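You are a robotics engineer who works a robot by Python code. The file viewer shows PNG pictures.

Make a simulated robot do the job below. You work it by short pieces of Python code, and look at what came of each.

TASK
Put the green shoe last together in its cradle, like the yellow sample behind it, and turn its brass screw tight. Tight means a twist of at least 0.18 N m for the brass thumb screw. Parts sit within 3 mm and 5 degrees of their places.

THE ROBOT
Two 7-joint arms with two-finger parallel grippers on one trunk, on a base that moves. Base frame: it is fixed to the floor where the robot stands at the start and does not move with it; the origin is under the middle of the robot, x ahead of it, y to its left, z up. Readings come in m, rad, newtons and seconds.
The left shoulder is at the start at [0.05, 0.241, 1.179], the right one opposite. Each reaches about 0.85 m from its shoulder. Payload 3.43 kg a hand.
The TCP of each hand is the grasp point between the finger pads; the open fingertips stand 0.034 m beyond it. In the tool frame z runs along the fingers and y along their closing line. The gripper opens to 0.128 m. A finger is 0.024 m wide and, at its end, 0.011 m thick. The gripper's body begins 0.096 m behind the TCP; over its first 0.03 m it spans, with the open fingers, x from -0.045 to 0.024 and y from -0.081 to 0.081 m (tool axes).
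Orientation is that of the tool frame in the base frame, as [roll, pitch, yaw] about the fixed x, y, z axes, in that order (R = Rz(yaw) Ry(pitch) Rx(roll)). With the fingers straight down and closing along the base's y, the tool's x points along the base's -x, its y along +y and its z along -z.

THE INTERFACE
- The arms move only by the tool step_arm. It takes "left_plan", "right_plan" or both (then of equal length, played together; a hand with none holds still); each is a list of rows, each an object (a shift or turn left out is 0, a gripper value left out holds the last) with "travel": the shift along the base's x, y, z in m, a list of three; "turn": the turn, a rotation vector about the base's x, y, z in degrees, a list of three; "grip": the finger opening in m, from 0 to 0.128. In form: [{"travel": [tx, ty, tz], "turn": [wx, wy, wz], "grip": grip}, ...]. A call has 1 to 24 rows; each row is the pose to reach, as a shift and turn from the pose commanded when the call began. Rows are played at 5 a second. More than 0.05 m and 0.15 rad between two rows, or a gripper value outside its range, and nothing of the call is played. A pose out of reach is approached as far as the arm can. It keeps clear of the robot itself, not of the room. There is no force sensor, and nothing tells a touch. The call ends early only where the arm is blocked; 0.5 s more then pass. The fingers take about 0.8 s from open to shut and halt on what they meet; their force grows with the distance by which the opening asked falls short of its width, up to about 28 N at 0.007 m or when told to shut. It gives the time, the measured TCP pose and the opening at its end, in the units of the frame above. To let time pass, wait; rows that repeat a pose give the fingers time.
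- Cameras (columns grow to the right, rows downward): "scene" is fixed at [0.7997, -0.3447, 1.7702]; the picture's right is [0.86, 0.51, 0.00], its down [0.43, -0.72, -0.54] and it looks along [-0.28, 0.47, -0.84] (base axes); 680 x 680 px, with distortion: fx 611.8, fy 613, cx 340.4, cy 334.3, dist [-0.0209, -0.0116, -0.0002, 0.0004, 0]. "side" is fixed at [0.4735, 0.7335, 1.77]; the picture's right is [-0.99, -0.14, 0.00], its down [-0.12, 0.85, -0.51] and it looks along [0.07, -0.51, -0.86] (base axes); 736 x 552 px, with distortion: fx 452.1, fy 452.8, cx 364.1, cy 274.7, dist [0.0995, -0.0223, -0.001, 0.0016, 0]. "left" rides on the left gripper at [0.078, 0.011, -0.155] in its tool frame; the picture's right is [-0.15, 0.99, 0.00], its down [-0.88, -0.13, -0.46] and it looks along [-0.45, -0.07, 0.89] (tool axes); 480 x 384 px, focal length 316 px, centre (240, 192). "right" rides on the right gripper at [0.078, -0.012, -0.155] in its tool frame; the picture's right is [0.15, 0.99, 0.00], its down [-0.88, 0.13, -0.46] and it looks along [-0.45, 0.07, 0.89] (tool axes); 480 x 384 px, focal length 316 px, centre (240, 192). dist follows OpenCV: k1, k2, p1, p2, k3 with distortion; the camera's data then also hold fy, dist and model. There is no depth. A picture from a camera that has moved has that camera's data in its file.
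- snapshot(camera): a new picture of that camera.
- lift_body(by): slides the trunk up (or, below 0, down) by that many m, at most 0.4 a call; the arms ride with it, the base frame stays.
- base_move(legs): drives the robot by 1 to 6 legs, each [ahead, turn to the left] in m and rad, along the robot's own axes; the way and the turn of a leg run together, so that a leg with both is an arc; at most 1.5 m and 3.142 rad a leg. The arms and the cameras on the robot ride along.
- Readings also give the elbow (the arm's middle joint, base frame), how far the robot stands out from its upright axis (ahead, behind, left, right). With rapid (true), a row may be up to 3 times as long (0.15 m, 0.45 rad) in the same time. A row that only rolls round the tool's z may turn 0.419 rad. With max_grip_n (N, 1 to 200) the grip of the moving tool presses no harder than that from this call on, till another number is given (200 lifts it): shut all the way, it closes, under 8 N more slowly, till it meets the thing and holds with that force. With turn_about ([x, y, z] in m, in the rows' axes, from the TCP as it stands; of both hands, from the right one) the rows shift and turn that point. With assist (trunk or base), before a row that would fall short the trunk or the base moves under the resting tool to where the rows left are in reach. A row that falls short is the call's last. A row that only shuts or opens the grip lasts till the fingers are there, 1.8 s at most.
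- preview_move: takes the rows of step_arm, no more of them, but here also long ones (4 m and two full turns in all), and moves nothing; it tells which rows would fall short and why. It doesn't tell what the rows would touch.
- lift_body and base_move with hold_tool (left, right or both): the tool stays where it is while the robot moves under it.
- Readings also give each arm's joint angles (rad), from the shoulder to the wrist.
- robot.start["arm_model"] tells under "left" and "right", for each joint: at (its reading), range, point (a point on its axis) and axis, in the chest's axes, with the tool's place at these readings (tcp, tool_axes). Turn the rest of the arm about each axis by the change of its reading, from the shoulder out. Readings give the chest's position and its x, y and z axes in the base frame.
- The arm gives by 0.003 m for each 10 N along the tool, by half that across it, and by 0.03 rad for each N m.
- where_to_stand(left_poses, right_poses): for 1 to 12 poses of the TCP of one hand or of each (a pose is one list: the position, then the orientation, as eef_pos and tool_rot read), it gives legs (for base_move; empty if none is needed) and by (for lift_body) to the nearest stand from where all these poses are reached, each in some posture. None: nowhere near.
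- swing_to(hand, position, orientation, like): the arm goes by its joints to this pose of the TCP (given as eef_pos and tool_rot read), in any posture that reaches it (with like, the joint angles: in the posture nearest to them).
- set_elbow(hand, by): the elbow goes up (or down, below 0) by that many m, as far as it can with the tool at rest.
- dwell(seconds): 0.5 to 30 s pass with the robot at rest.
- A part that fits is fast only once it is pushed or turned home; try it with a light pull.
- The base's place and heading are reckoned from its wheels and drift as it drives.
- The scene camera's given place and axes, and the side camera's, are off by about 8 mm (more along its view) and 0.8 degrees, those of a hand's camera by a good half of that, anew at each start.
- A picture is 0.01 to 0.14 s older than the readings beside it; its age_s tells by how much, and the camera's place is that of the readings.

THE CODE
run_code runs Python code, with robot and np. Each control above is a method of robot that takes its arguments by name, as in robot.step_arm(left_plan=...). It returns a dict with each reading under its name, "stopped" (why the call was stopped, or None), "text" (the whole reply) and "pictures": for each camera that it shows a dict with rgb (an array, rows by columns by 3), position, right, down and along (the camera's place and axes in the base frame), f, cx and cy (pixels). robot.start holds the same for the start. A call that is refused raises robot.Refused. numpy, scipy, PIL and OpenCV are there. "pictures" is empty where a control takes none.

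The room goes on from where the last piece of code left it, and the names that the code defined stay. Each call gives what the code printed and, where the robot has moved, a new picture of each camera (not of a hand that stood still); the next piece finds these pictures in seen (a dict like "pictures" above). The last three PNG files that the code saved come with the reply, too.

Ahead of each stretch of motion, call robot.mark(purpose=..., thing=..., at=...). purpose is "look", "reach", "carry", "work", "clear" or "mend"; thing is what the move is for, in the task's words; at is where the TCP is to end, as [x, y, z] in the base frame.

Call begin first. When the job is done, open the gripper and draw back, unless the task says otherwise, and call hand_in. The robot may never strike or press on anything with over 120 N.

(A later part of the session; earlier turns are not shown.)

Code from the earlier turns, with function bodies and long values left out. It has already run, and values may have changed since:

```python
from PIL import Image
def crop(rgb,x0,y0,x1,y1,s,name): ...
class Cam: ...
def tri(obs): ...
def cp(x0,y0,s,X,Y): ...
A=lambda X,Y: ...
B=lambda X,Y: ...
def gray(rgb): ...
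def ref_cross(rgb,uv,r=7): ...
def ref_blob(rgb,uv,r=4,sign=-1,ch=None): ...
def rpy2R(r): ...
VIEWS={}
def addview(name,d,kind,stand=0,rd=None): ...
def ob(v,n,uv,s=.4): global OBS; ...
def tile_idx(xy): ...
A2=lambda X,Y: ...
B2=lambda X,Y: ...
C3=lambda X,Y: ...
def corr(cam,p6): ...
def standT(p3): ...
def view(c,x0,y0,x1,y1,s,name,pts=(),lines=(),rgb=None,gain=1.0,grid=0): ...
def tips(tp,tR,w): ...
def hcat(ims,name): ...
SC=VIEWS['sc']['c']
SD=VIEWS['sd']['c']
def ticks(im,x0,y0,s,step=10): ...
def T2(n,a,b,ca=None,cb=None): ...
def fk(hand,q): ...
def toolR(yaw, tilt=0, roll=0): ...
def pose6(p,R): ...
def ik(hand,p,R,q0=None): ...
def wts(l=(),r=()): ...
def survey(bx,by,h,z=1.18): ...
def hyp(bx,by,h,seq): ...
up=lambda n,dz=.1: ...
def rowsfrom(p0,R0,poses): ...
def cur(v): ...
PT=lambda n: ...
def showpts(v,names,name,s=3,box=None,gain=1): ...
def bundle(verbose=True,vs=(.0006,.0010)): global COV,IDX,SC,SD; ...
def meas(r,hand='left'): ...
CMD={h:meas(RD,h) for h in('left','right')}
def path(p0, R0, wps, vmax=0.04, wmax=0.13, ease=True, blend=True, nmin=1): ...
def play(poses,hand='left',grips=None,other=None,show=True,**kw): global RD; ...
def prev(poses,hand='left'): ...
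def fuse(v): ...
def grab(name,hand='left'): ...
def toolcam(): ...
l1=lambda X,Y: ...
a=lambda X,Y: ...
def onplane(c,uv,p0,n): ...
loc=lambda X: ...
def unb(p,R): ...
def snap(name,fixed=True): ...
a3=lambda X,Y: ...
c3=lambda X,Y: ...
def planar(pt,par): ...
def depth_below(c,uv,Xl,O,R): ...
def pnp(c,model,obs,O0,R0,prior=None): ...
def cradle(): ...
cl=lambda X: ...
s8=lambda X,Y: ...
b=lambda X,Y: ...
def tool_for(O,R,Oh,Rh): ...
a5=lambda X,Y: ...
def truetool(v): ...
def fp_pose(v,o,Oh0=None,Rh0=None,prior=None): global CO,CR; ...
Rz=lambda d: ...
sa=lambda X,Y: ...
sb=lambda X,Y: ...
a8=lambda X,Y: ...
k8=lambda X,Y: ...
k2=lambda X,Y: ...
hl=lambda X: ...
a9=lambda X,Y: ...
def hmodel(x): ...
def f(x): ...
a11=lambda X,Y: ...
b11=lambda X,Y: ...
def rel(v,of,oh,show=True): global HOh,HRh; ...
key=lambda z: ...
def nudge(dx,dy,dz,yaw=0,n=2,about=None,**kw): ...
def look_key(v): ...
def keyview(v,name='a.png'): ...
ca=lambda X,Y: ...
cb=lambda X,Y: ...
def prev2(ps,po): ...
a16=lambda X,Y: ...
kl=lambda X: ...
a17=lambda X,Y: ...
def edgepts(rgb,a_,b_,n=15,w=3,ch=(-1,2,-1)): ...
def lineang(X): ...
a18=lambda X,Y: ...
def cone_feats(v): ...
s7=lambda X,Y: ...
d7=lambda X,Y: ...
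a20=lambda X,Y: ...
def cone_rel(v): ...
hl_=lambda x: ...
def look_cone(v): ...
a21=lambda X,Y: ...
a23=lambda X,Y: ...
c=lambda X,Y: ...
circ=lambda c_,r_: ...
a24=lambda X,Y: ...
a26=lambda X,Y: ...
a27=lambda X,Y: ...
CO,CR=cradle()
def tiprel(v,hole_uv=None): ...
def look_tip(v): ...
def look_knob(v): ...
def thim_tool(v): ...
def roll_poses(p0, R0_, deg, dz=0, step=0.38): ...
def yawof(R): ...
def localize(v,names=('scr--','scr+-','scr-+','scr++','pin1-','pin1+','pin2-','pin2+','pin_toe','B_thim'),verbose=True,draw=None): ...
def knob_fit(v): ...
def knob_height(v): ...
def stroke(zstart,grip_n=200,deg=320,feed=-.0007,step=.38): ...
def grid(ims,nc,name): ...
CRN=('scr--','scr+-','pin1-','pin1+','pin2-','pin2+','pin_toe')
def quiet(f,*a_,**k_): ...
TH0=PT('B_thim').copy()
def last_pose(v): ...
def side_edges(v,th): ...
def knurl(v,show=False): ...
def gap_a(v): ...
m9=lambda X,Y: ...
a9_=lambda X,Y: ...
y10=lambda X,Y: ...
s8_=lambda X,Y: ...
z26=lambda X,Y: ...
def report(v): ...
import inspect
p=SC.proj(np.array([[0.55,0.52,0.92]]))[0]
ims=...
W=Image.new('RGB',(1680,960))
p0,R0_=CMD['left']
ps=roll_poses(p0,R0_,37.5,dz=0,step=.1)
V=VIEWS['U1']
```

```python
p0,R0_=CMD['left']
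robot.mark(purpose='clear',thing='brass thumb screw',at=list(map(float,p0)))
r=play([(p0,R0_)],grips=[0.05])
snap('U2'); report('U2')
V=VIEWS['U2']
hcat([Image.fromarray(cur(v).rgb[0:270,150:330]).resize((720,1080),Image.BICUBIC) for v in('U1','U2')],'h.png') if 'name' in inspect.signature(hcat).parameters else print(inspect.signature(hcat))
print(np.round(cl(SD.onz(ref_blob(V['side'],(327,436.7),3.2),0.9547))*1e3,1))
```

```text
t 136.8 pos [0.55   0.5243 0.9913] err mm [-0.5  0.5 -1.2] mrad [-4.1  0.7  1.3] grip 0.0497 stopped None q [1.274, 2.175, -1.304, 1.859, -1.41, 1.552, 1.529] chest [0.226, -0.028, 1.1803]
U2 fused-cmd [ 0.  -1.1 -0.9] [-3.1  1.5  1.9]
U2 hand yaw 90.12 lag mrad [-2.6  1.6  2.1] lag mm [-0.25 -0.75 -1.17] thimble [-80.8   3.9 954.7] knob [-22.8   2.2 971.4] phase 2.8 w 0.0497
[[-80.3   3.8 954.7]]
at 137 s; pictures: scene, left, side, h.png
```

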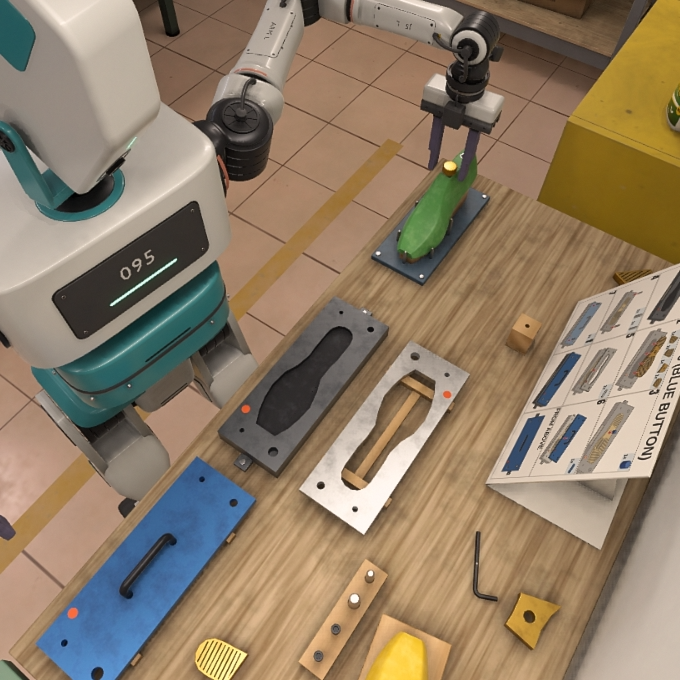

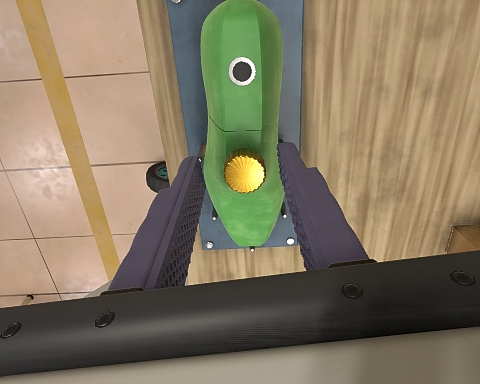

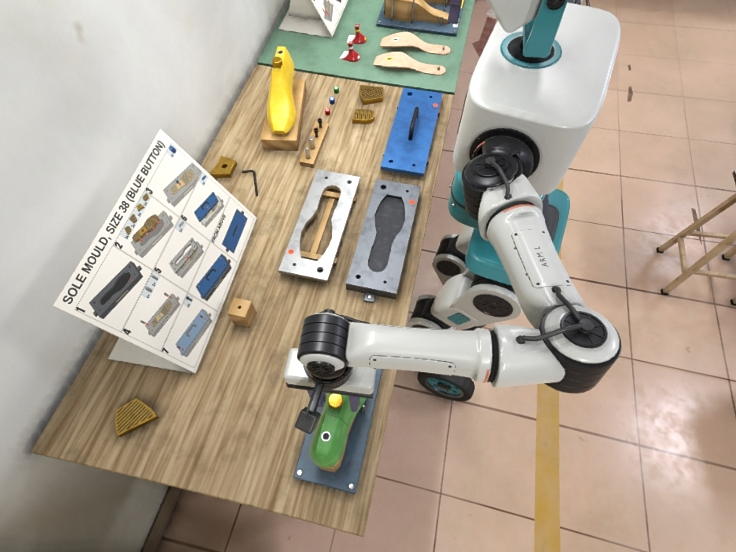

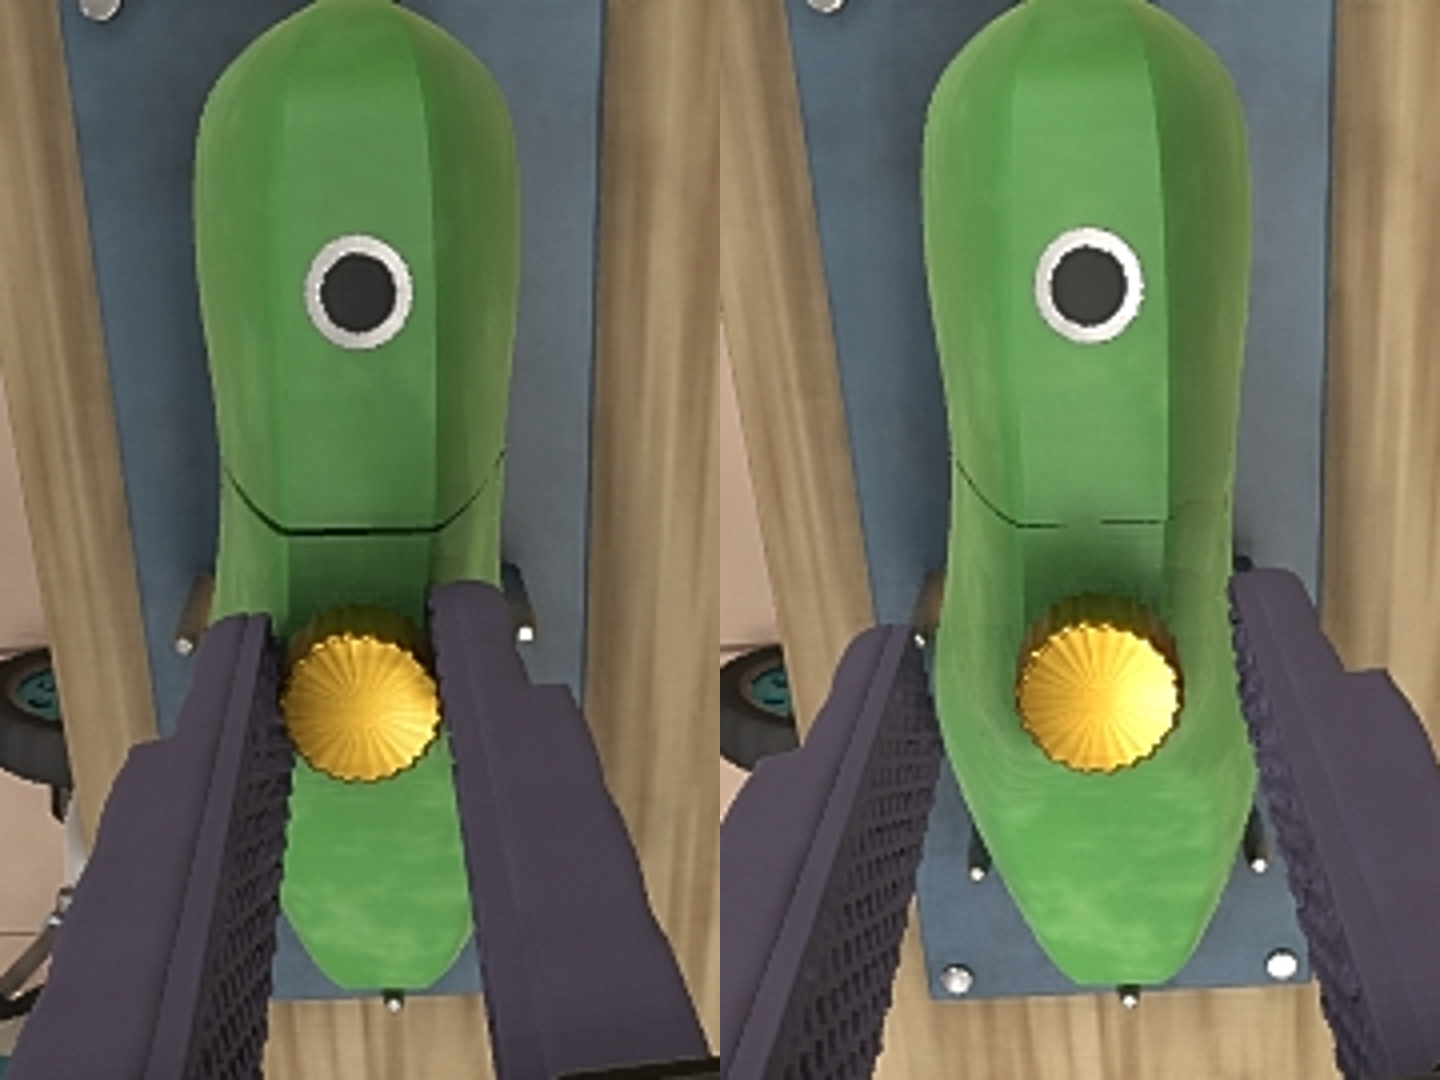

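```python
c_=cur('U2')
print('widest',np.round(cl(c_.onz(np.array([[150+(922-720)/4,45.],[150+(1252-720)/4,45.]]),0.895))*1e3,1))
print('top flat at thimble',np.round(cl(c_.onz(np.array([[150+(1012-720)/4,72.],[150+(1165-720)/4,72.]]),0.9536))*1e3,1))
tp,tR=quiet(localize,'U2',CRN,False); print('true tcp in cradle',np.round(cl(tp)*1e3,1))
p0,R0_=CMD['left']
lag=tp-p0; dRl=tR@R0_.T
goal_true=CO+CR@np.array([-.084,-.0006,0.942]); 
Rg_=Rz(84.8-yawof(tR))@R0_
pgoal=goal_true-lag
print(pgoal,yawof(Rg_))
ps=path(p0,R0_,[(pgoal,Rg_)],vmax=.018,wmax=.1)
print(len(ps)); prev(ps)
```

```text
widest [[-94.  -25.5 895. ]
 [-90.1  34.5 895. ]]
top flat at thimble [[-80.8  -6.9 953.6]
 [-79.4  15.3 953.6]]
true tcp in cradle [[-22.2  -0.5 991.3]]
[0.556  0.5854 0.9432] 84.67793535256729
6
every row is in reach
at 137 s; pictures: scene, side
```

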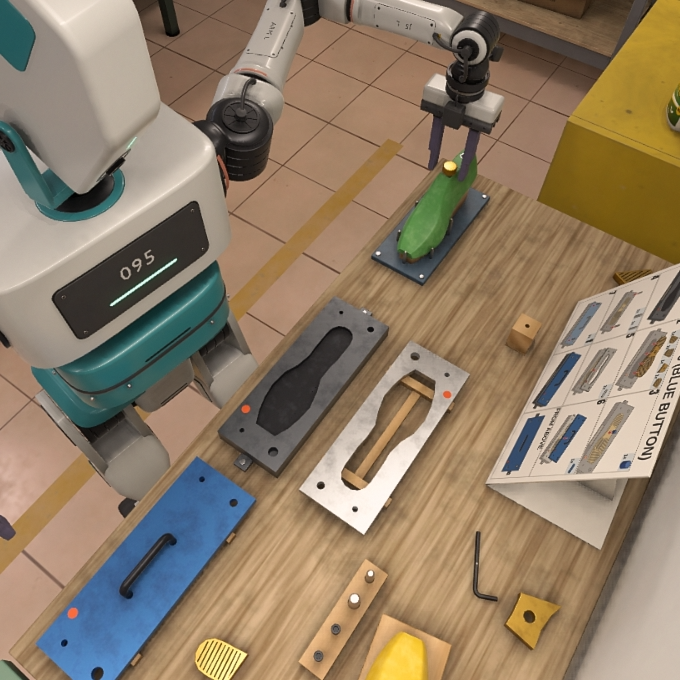

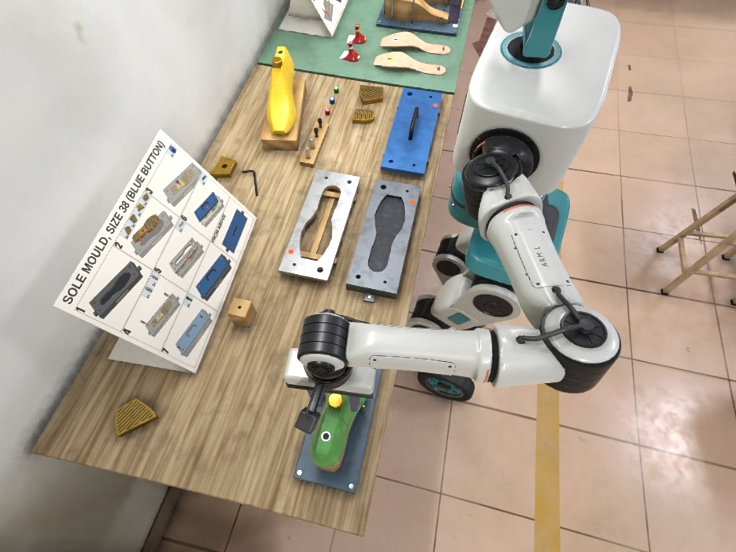

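```python
p0,R0_=CMD['left']
robot.mark(purpose='reach',thing='heel of the green shoe last',at=list(map(float,pgoal)))
mid=p0+(pgoal-p0)*np.array([.65,.65,.25])
ps=path(p0,R0_,[(mid,Rg_),(pgoal,Rg_)],vmax=.018,wmax=.1)
r=play(ps,grips=[0.08]*len(ps))
snap('U3')
Image.fromarray(cur('U3').rgb).resize((960,768),Image.BICUBIC).save('h.png')
print(np.round(cl(VIEWS['U3']['tp'])*1e3,1))
print(CRN)
```

```text
t 138.4 pos [0.556  0.5848 0.9417] err mm [-0.  -0.6 -1.5] mrad [-0.8  2.8 -0.9] grip 0.0795 stopped None q [1.258, 2.103, -1.449, 1.618, -1.428, 1.422, 1.243] chest [0.2259, -0.0281, 1.1772]
U3 fused-cmd [ 0.6 -1.  -0.9] [-0.9  2.3 -0.5]
[[-83.9   0.3 942.3]]
('scr--', 'scr+-', 'pin1-', 'pin1+', 'pin2-', 'pin2+', 'pin_toe')
at 138 s; pictures: scene, left, side, h.png
```

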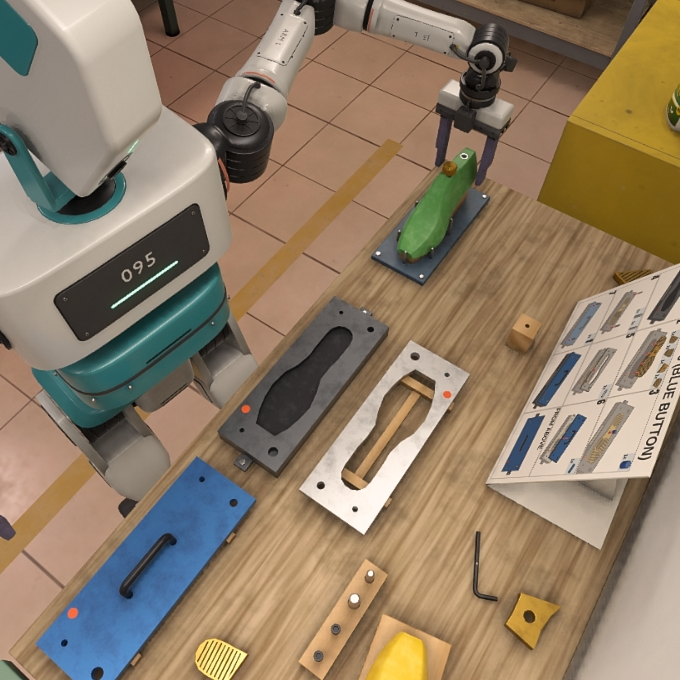

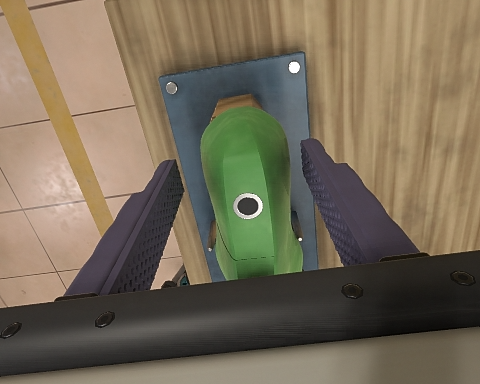

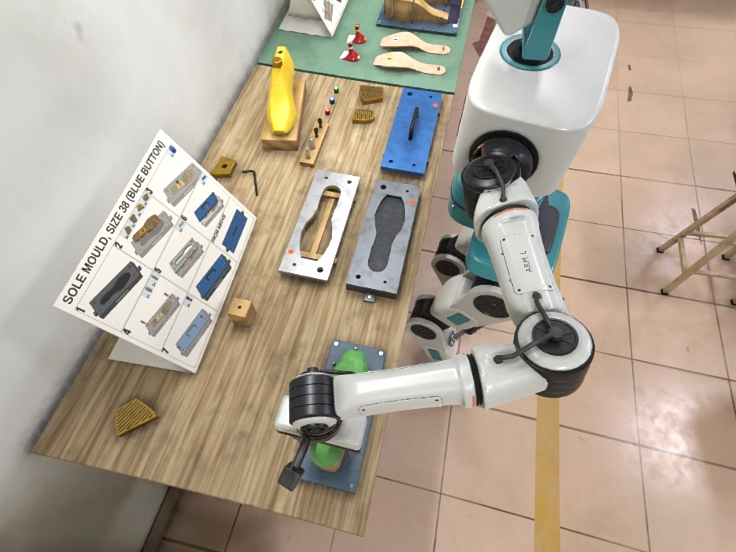

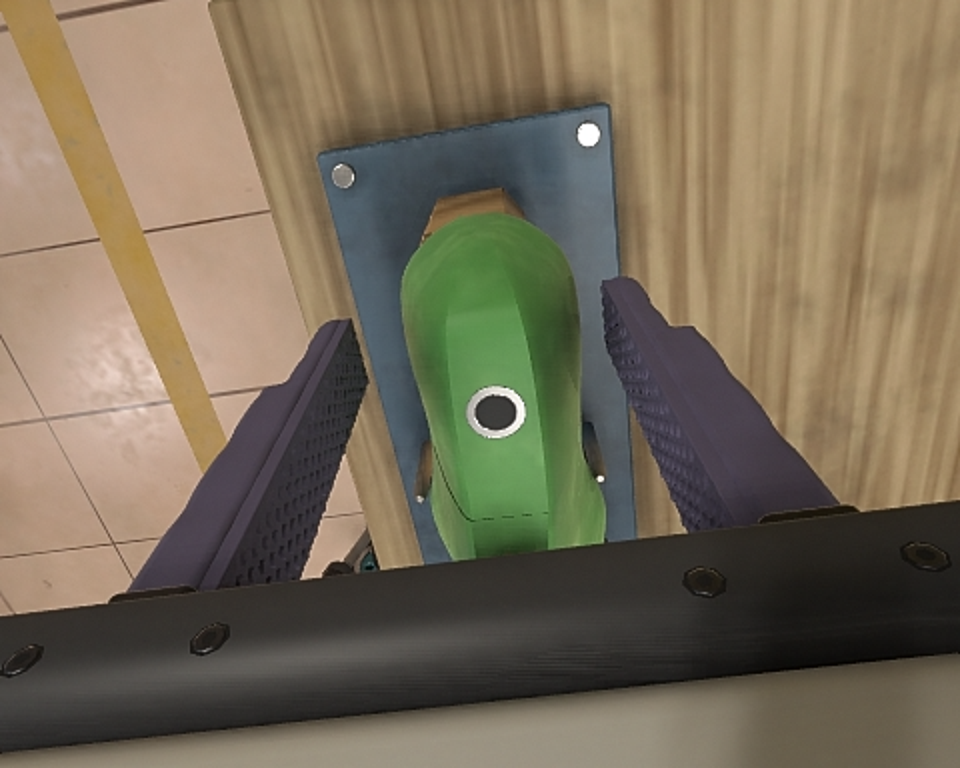

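```python
tp,tR=localize('U3',CRN); c_=cur('U3')
print('tcp',np.round(cl(tp)*1e3,1),'tips',np.round(cl(tp+tR@[0,0,.034])*1e3,1),'yaw',yawof(tR))
th,uv=last_pose('U3'); print('thimble',np.round(cl(th)*1e3,1))
for n in('scr--','scr+-','scr-+','scr++','pin1-','pin1+','pin2-','pin2+','pin_toe'):
    try: print(n,np.round(cl(PT(n))*1e3,1))
    except Exception as e: print(n,e)
zpl=PT('scr--')[2]-.001
W=lambda u,v,z:CO+CR@np.array([u,v,z])
ln=[(np.array([W(u,0,zpl) for u in(-.17,-.10)]),'red'),(np.array([W(u,0,.9536) for u in(-.12,-.03)]),'blue')]
view(c_,150,40,330,280,5,'h.png',lines=ln)
print('bed back edge',np.round(cl(c_.onz(np.array([[218.5,99.],[251.5,93.7]]),zpl))*1e3,1))
```

```text
U3 {'pin2-': (-0.1, 0.1), 'pin2+': (0.1, -0.1)}
U3 knob rel hole mm [  5.88  61.68 -47.87] tool z tilt deg [-0.55  0.34] lag mm [ 0.61 -1.   -0.7 ] mrad [-0.9  2.3 -0.5]
tcp [[-83.8   0.3 942.5]] tips [[-84.   -0.1 908.5]] yaw 84.64765965349766
thimble [[-80.4   3.8 954.7]]
scr-- [[130.6 -49.8 832.6]]
scr+- [[130.7  49.8 832.6]]
scr-+ [[-130.7  -49.9  833.2]]
scr++ [[-130.5   49.9  833.1]]
pin1- [[ 77.2 -36.  858.2]]
pin1+ [[ 78.7  39.9 858.1]]
pin2- [[  3.7 -41.9 874.2]]
pin2+ [[  4.6  38.  874.5]]
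pin_toe [[119.2   2.9 862. ]]
bed back edge [[-115.3  -13.7  831.6]
 [-115.2   14.   831.6]]
at 138 s; pictures: h.png
```

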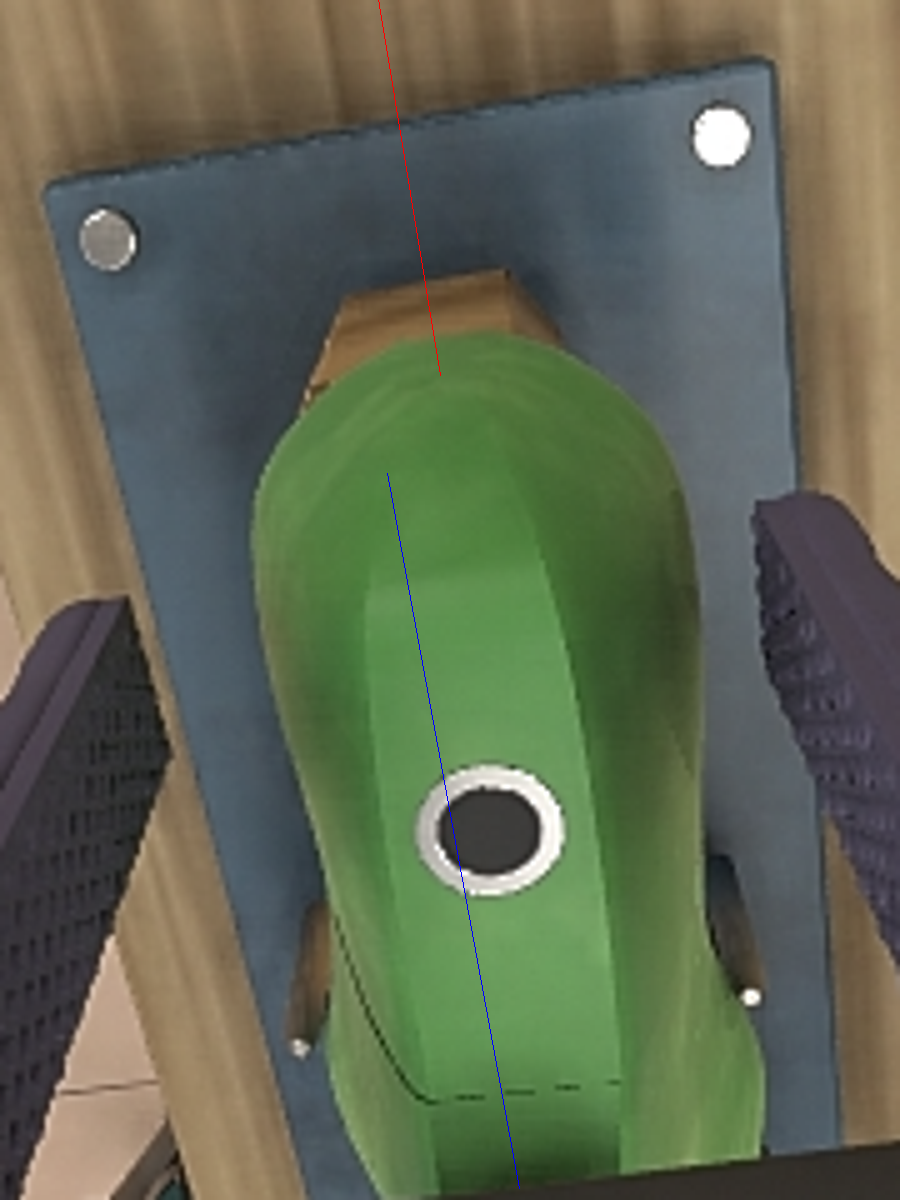

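```python
p0,R0_=CMD['left']
robot.mark(purpose='work',thing='heel of the green shoe last',at=list(map(float,p0)))
r=play([(p0,R0_)],grips=[0.04],max_grip_n=7)
snap('U4')
CR2=('scr-+','scr++','pin2-','pin2+')
def thim(v,names=CR2):
    tp,tR=quiet(localize,v,names,False); c_=cur(v); uv=c_.proj(TH0)[0]
    k=315.6/((TH0-c_.p)@c_.R)[2]
    for _ in range(4): uv=ref_blob(c_.rgb,uv,.0068*k)
    uv=ref_blob(c_.rgb,uv,.0062*k)
    return np.round(cl(c_.onz(uv,TH0[2]))[0]*1e3,1),np.round(cl(tp+tR@[0,0,.034])[0]*1e3,1)
print(thim('U3'),thim('U4'))
view(cur('U4'),150,40,330,280,5,'h.png',lines=ln)
```

```text
t 140.6 pos [0.5557 0.5849 0.9422] err mm [-0.3 -0.5 -1. ] mrad [ 1.6 -3.4  0.1] grip 0.0569 stopped None q [1.258, 2.108, -1.449, 1.623, -1.428, 1.419, 1.244] chest [0.2259, -0.0281, 1.1772]
U4 fused-cmd [-0.2 -0.7 -0.3] [ 1.3 -2.4 -0.1]
(array([-80.3,   3.7, 954.7]), array([-84. ,  -0.1, 908.6])) (array([-80.4,  -0.3, 954.7]), array([-84.3,  -0.2, 909.2]))
at 141 s; pictures: scene, left, side, h.png
```

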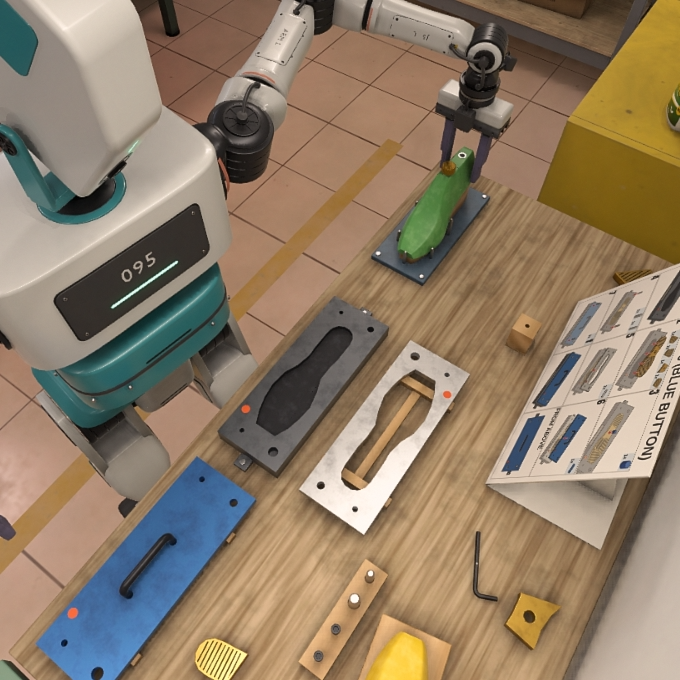

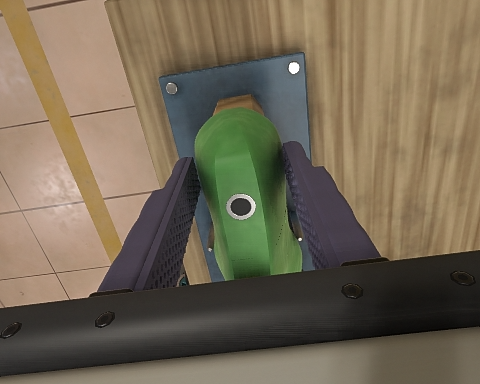

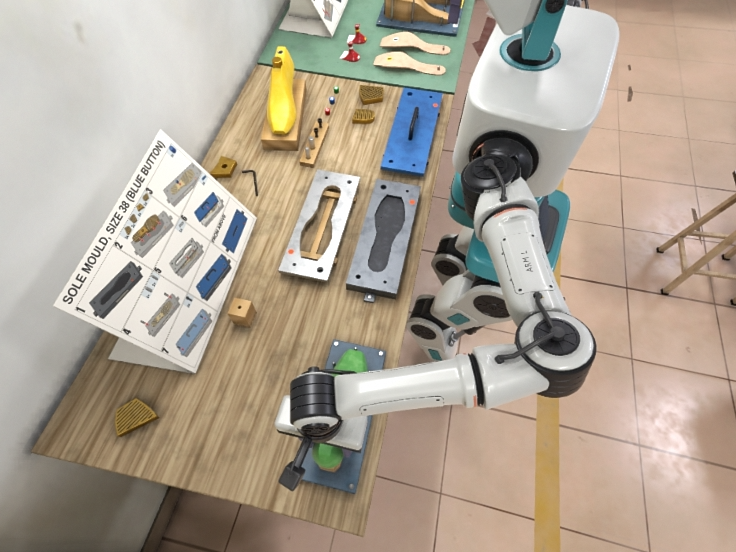

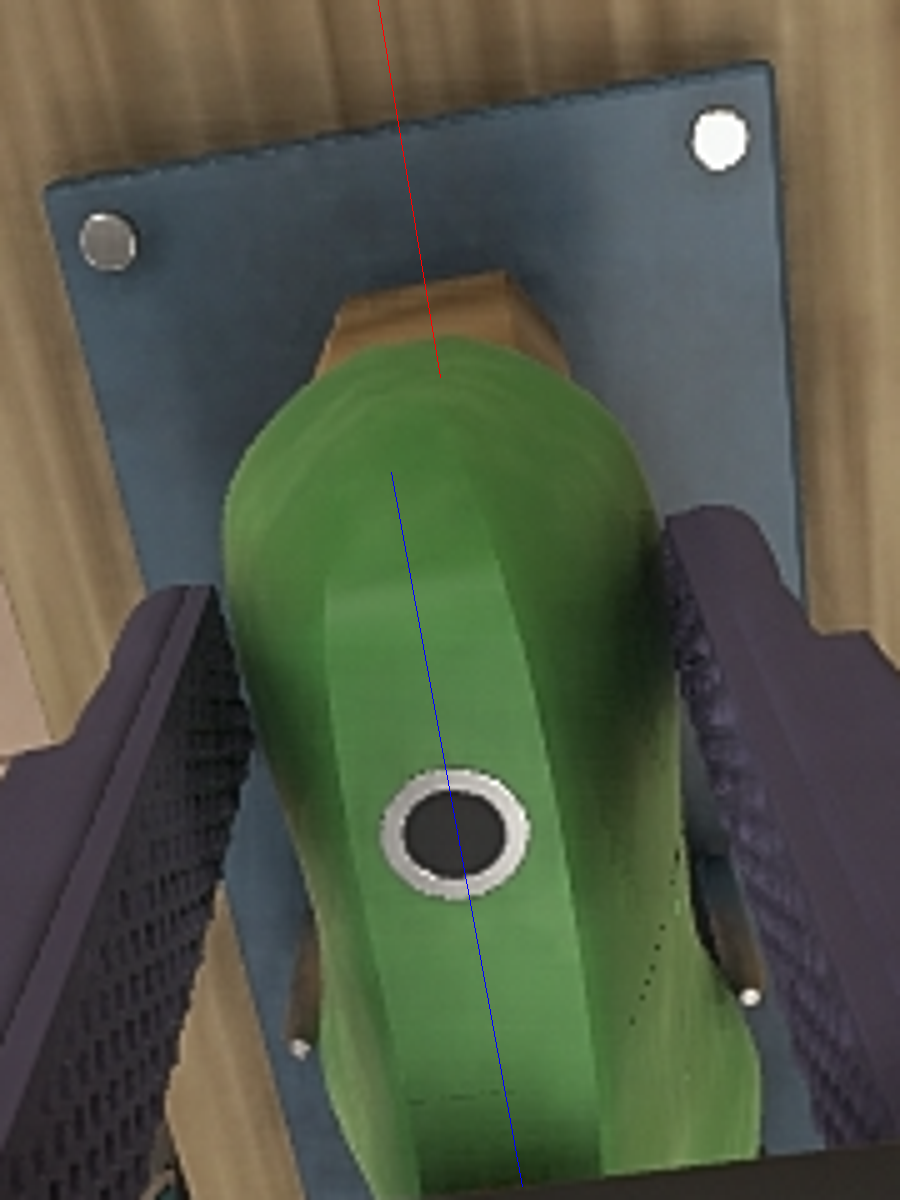

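```python
p0,R0_=CMD['left']
pe=np.array([0.545,0.495,1.11])
robot.mark(purpose='clear',thing='green shoe last',at=list(map(float,pe)))
r=play([(p0,R0_)],grips=[0.095],max_grip_n=200)
ps=path(p0,R0_,[(p0+[0,0,.085],R0_),(pe,R0_)],vmax=.035,wmax=.1)
r=play(ps,grips=[0.095]*len(ps))
snap('U5')
ALLN=('scr--','scr+-','scr-+','scr++','pin1-','pin1+','pin2-','pin2+','pin_toe')
localize('U5',ALLN); print(thim('U5',ALLN))
V=VIEWS['U5']
view(cur('U5'),150,0,330,260,5,'h.png')
print('side thimble',np.round(cl(SD.onz(ref_blob(V['side'],SD.proj(W(-.0804,0,.9547))[0],3.2),0.9547))*1e3,1))
p=SD.proj(np.array([[0.55,0.51,0.90]]))[0]
view(SD,int(p[0])-60,int(p[1])-80,int(p[0])+60,int(p[1])+90,6,'sd.png',rgb=V['side'])
p=SC.proj(np.array([[0.55,0.50,0.90]]))[0]
view(SC,int(p[0])-75,max(0,int(p[1])-75),int(p[0])+75,int(p[1])+85,6,'sc.png',rgb=V['scene'])
```

```text
t 141.6 pos [0.5561 0.5843 0.9428] err mm [ 0.1 -1.1 -0.4] mrad [ 1.6 -3.4  0.1] grip 0.095 stopped None q [1.258, 2.11, -1.45, 1.623, -1.428, 1.419, 1.244] chest [0.2259, -0.0281, 1.1772]
t 143.6 pos [0.5448 0.4936 1.1107] err mm [-0.2 -1.4  0.7] mrad [ 2.6 -3.5  0.1] grip 0.095 stopped None q [1.012, 2.255, -0.833, 1.834, -1.169, 1.749, 1.473] chest [0.2264, -0.0266, 1.1781]
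U5 fused-cmd [-0.4 -1.2  0.7] [ 2.4 -2.7  0. ]
U5 {'scr--': (-0.7, -0.6), 'scr+-': (-0.1, -0.2), 'pin1-': (0.2, 0.1), 'pin1+': (0.1, -0.1), 'pin2-': (-0.0, 0.3), 'pin2+': (0.1, 0.1), 'pin_toe': (0.1, 0.0)}
U5 knob rel hole mm [ -5.96 -28.66 120.06] tool z tilt deg [-0.26  0.54] lag mm [-0.35 -1.07  0.4 ] mrad [ 2.7 -2.7  0. ]
(array([-80.4,  -0.4, 954.7]), array([   7. ,   -3.7, 1076.4]))
side thimble [[-80.5  -0.6 954.7]]
at 144 s; pictures: scene, left, side, h.png, sd.png, sc.png
```

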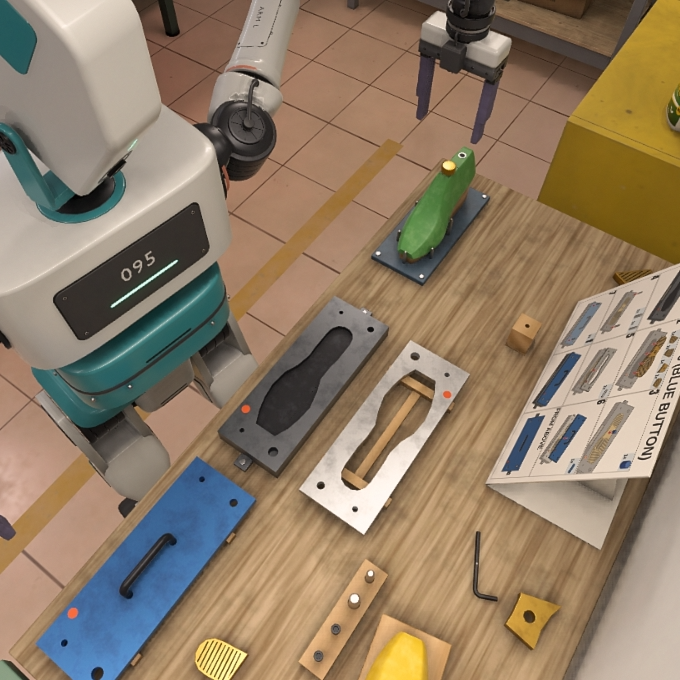

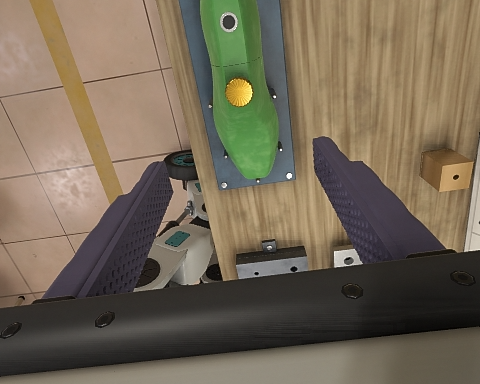

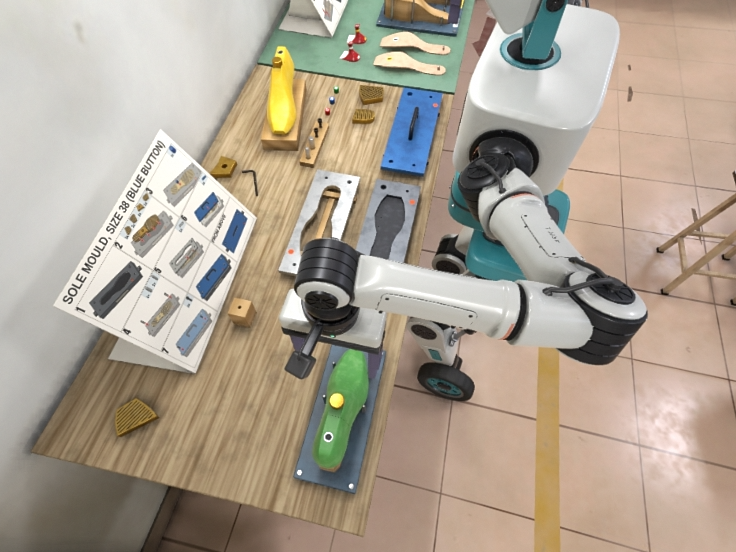

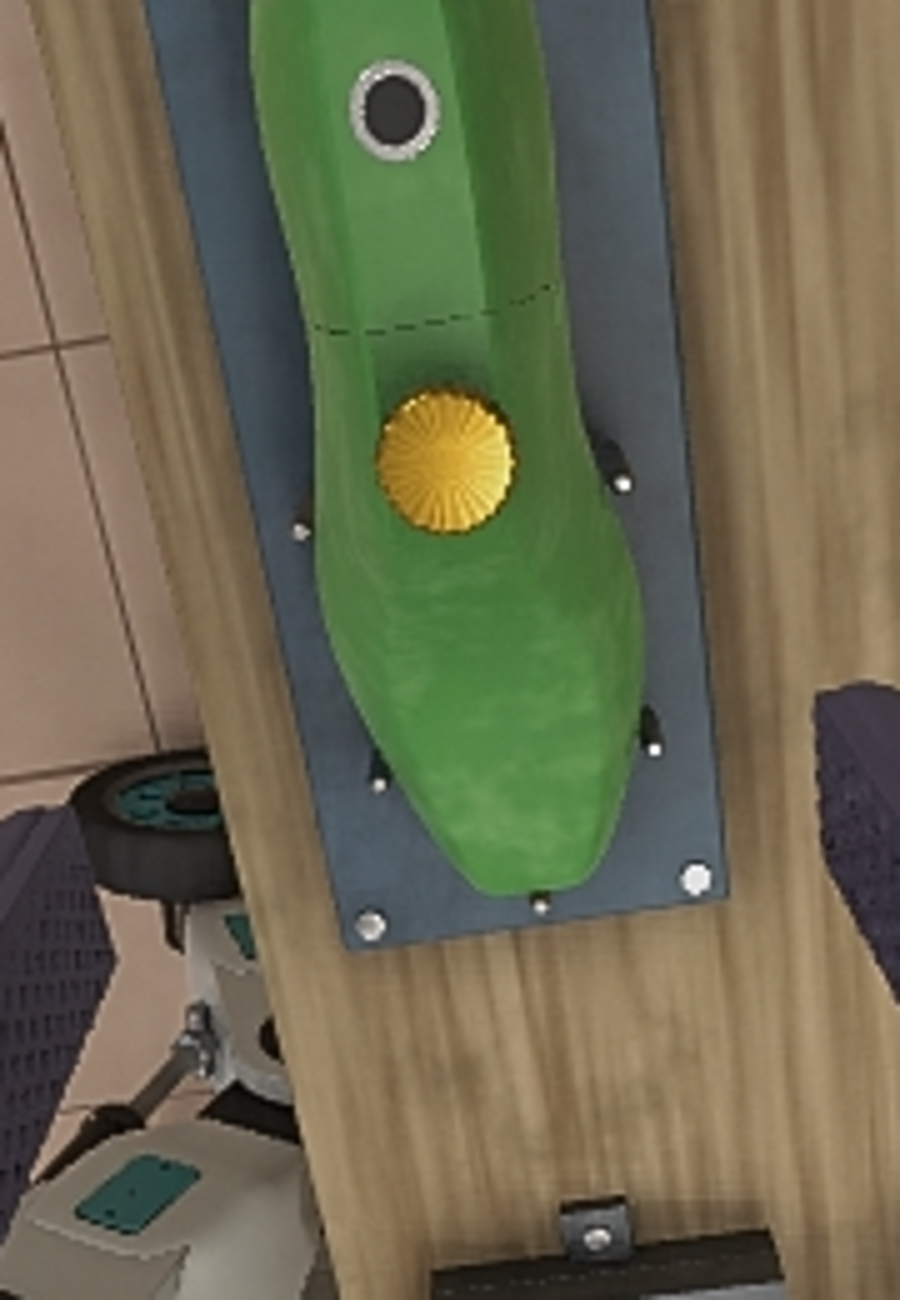

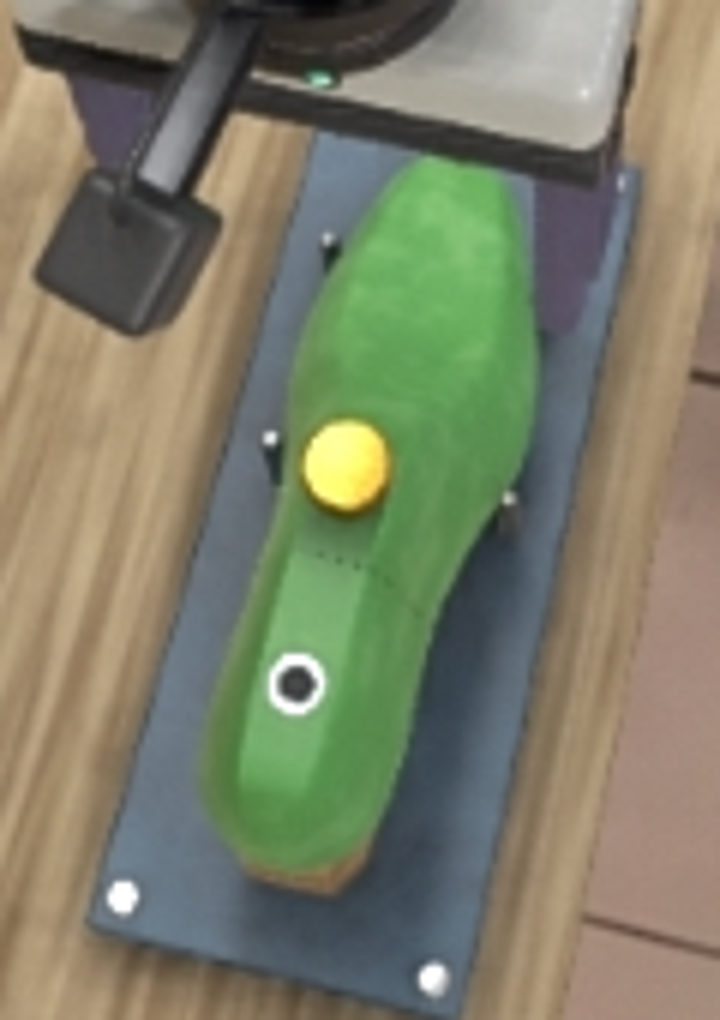

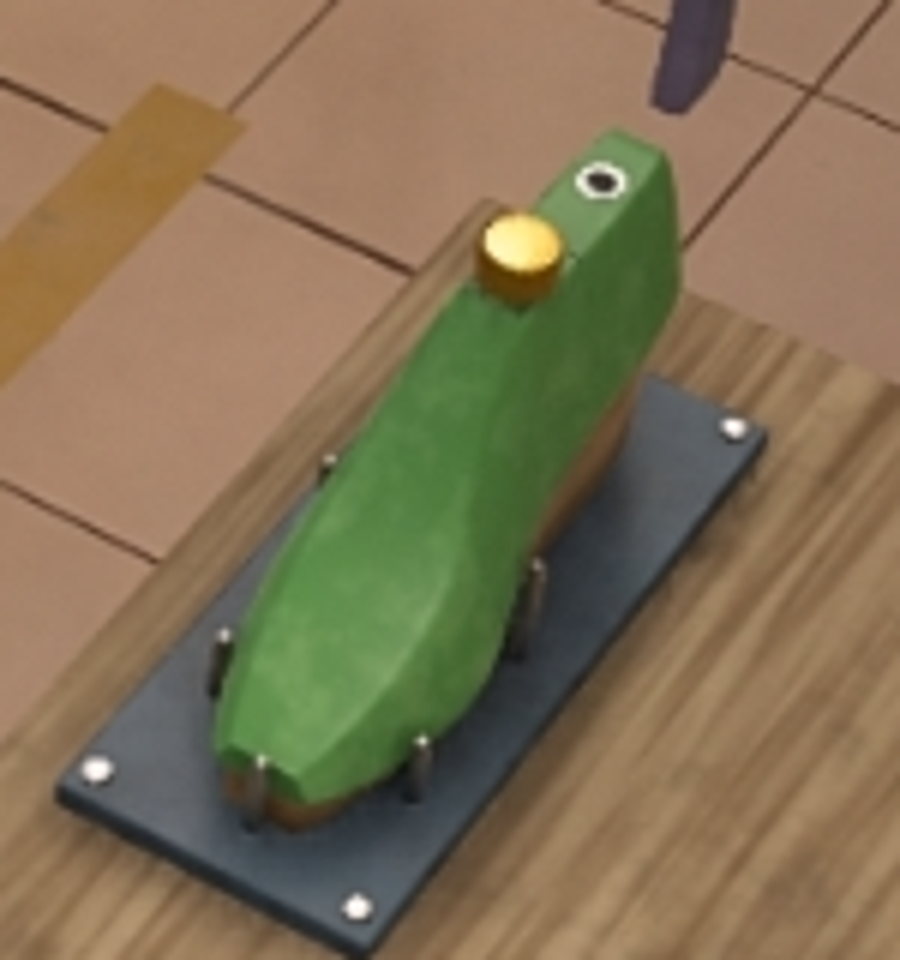

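```python
c_=cur('U5'); V=VIEWS['U5']
print('toe corners',np.round(cl(c_.onz(np.array([[150+480/5,892/5],[150+588/5,885/5]]),0.862))*1e3,1))
print('knob',np.round(cl(c_.onz(np.array([[150+446/5-.4,461/5-.4]]),0.9714))*1e3,1))
s0=robot.start['pictures']
A_=np.hstack([s0['scene']['rgb'],V['scene']]); Image.fromarray(A_).save('cs.png')
B_=np.hstack([s0['side']['rgb'],V['side']]); Image.fromarray(B_).save('cd.png')
```

```text
toe corners [[112.5 -12.9 862. ]
 [115.1  17.4 862. ]]
knob [[-23.2  -0.3 971.4]]
at 144 s; pictures: cs.png, cd.png
```

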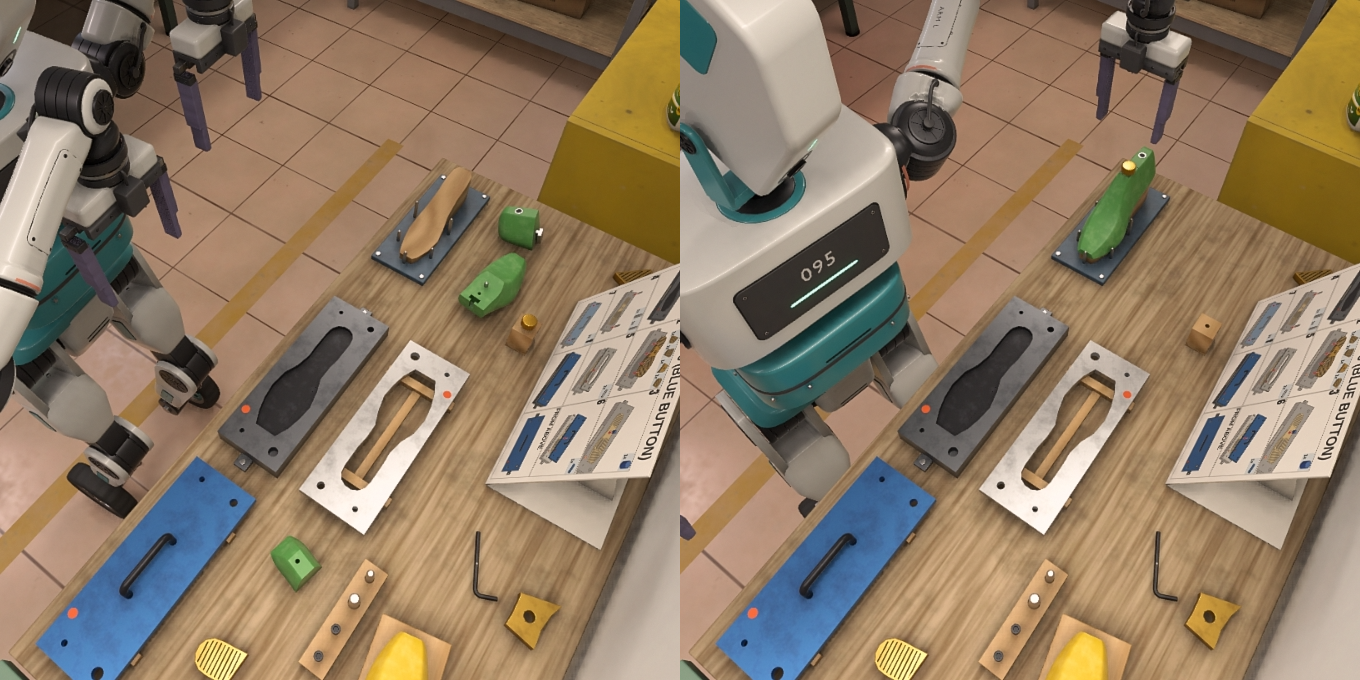

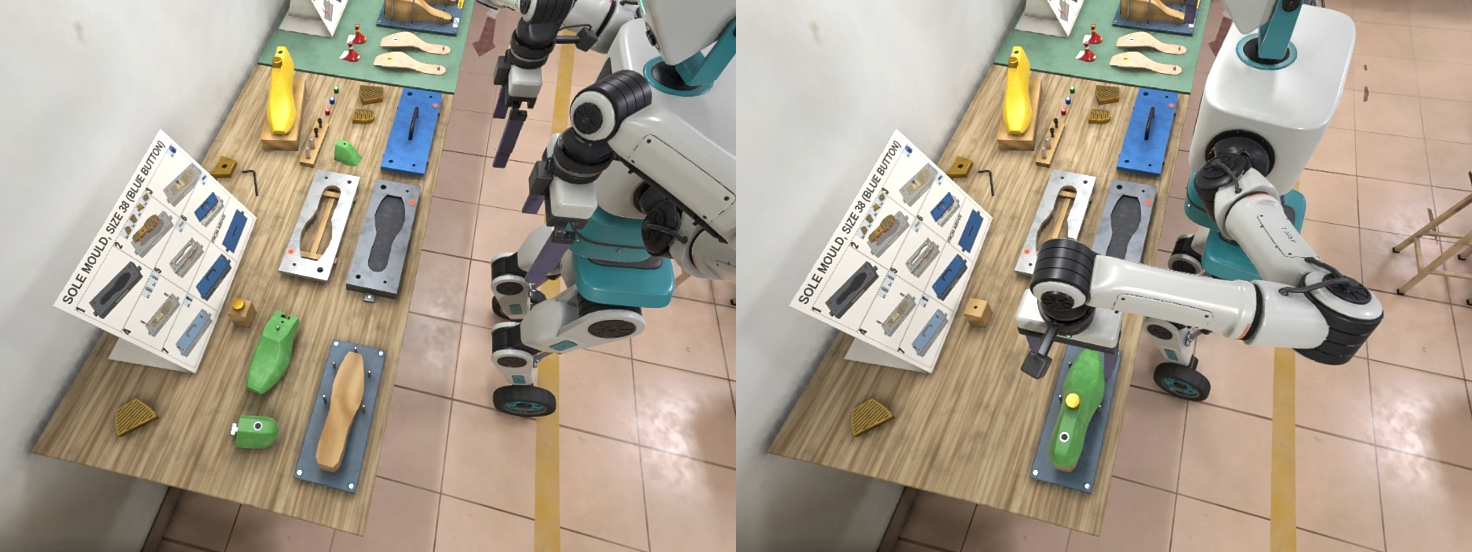

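Request:
hand_in()

```text
Handed in.
```

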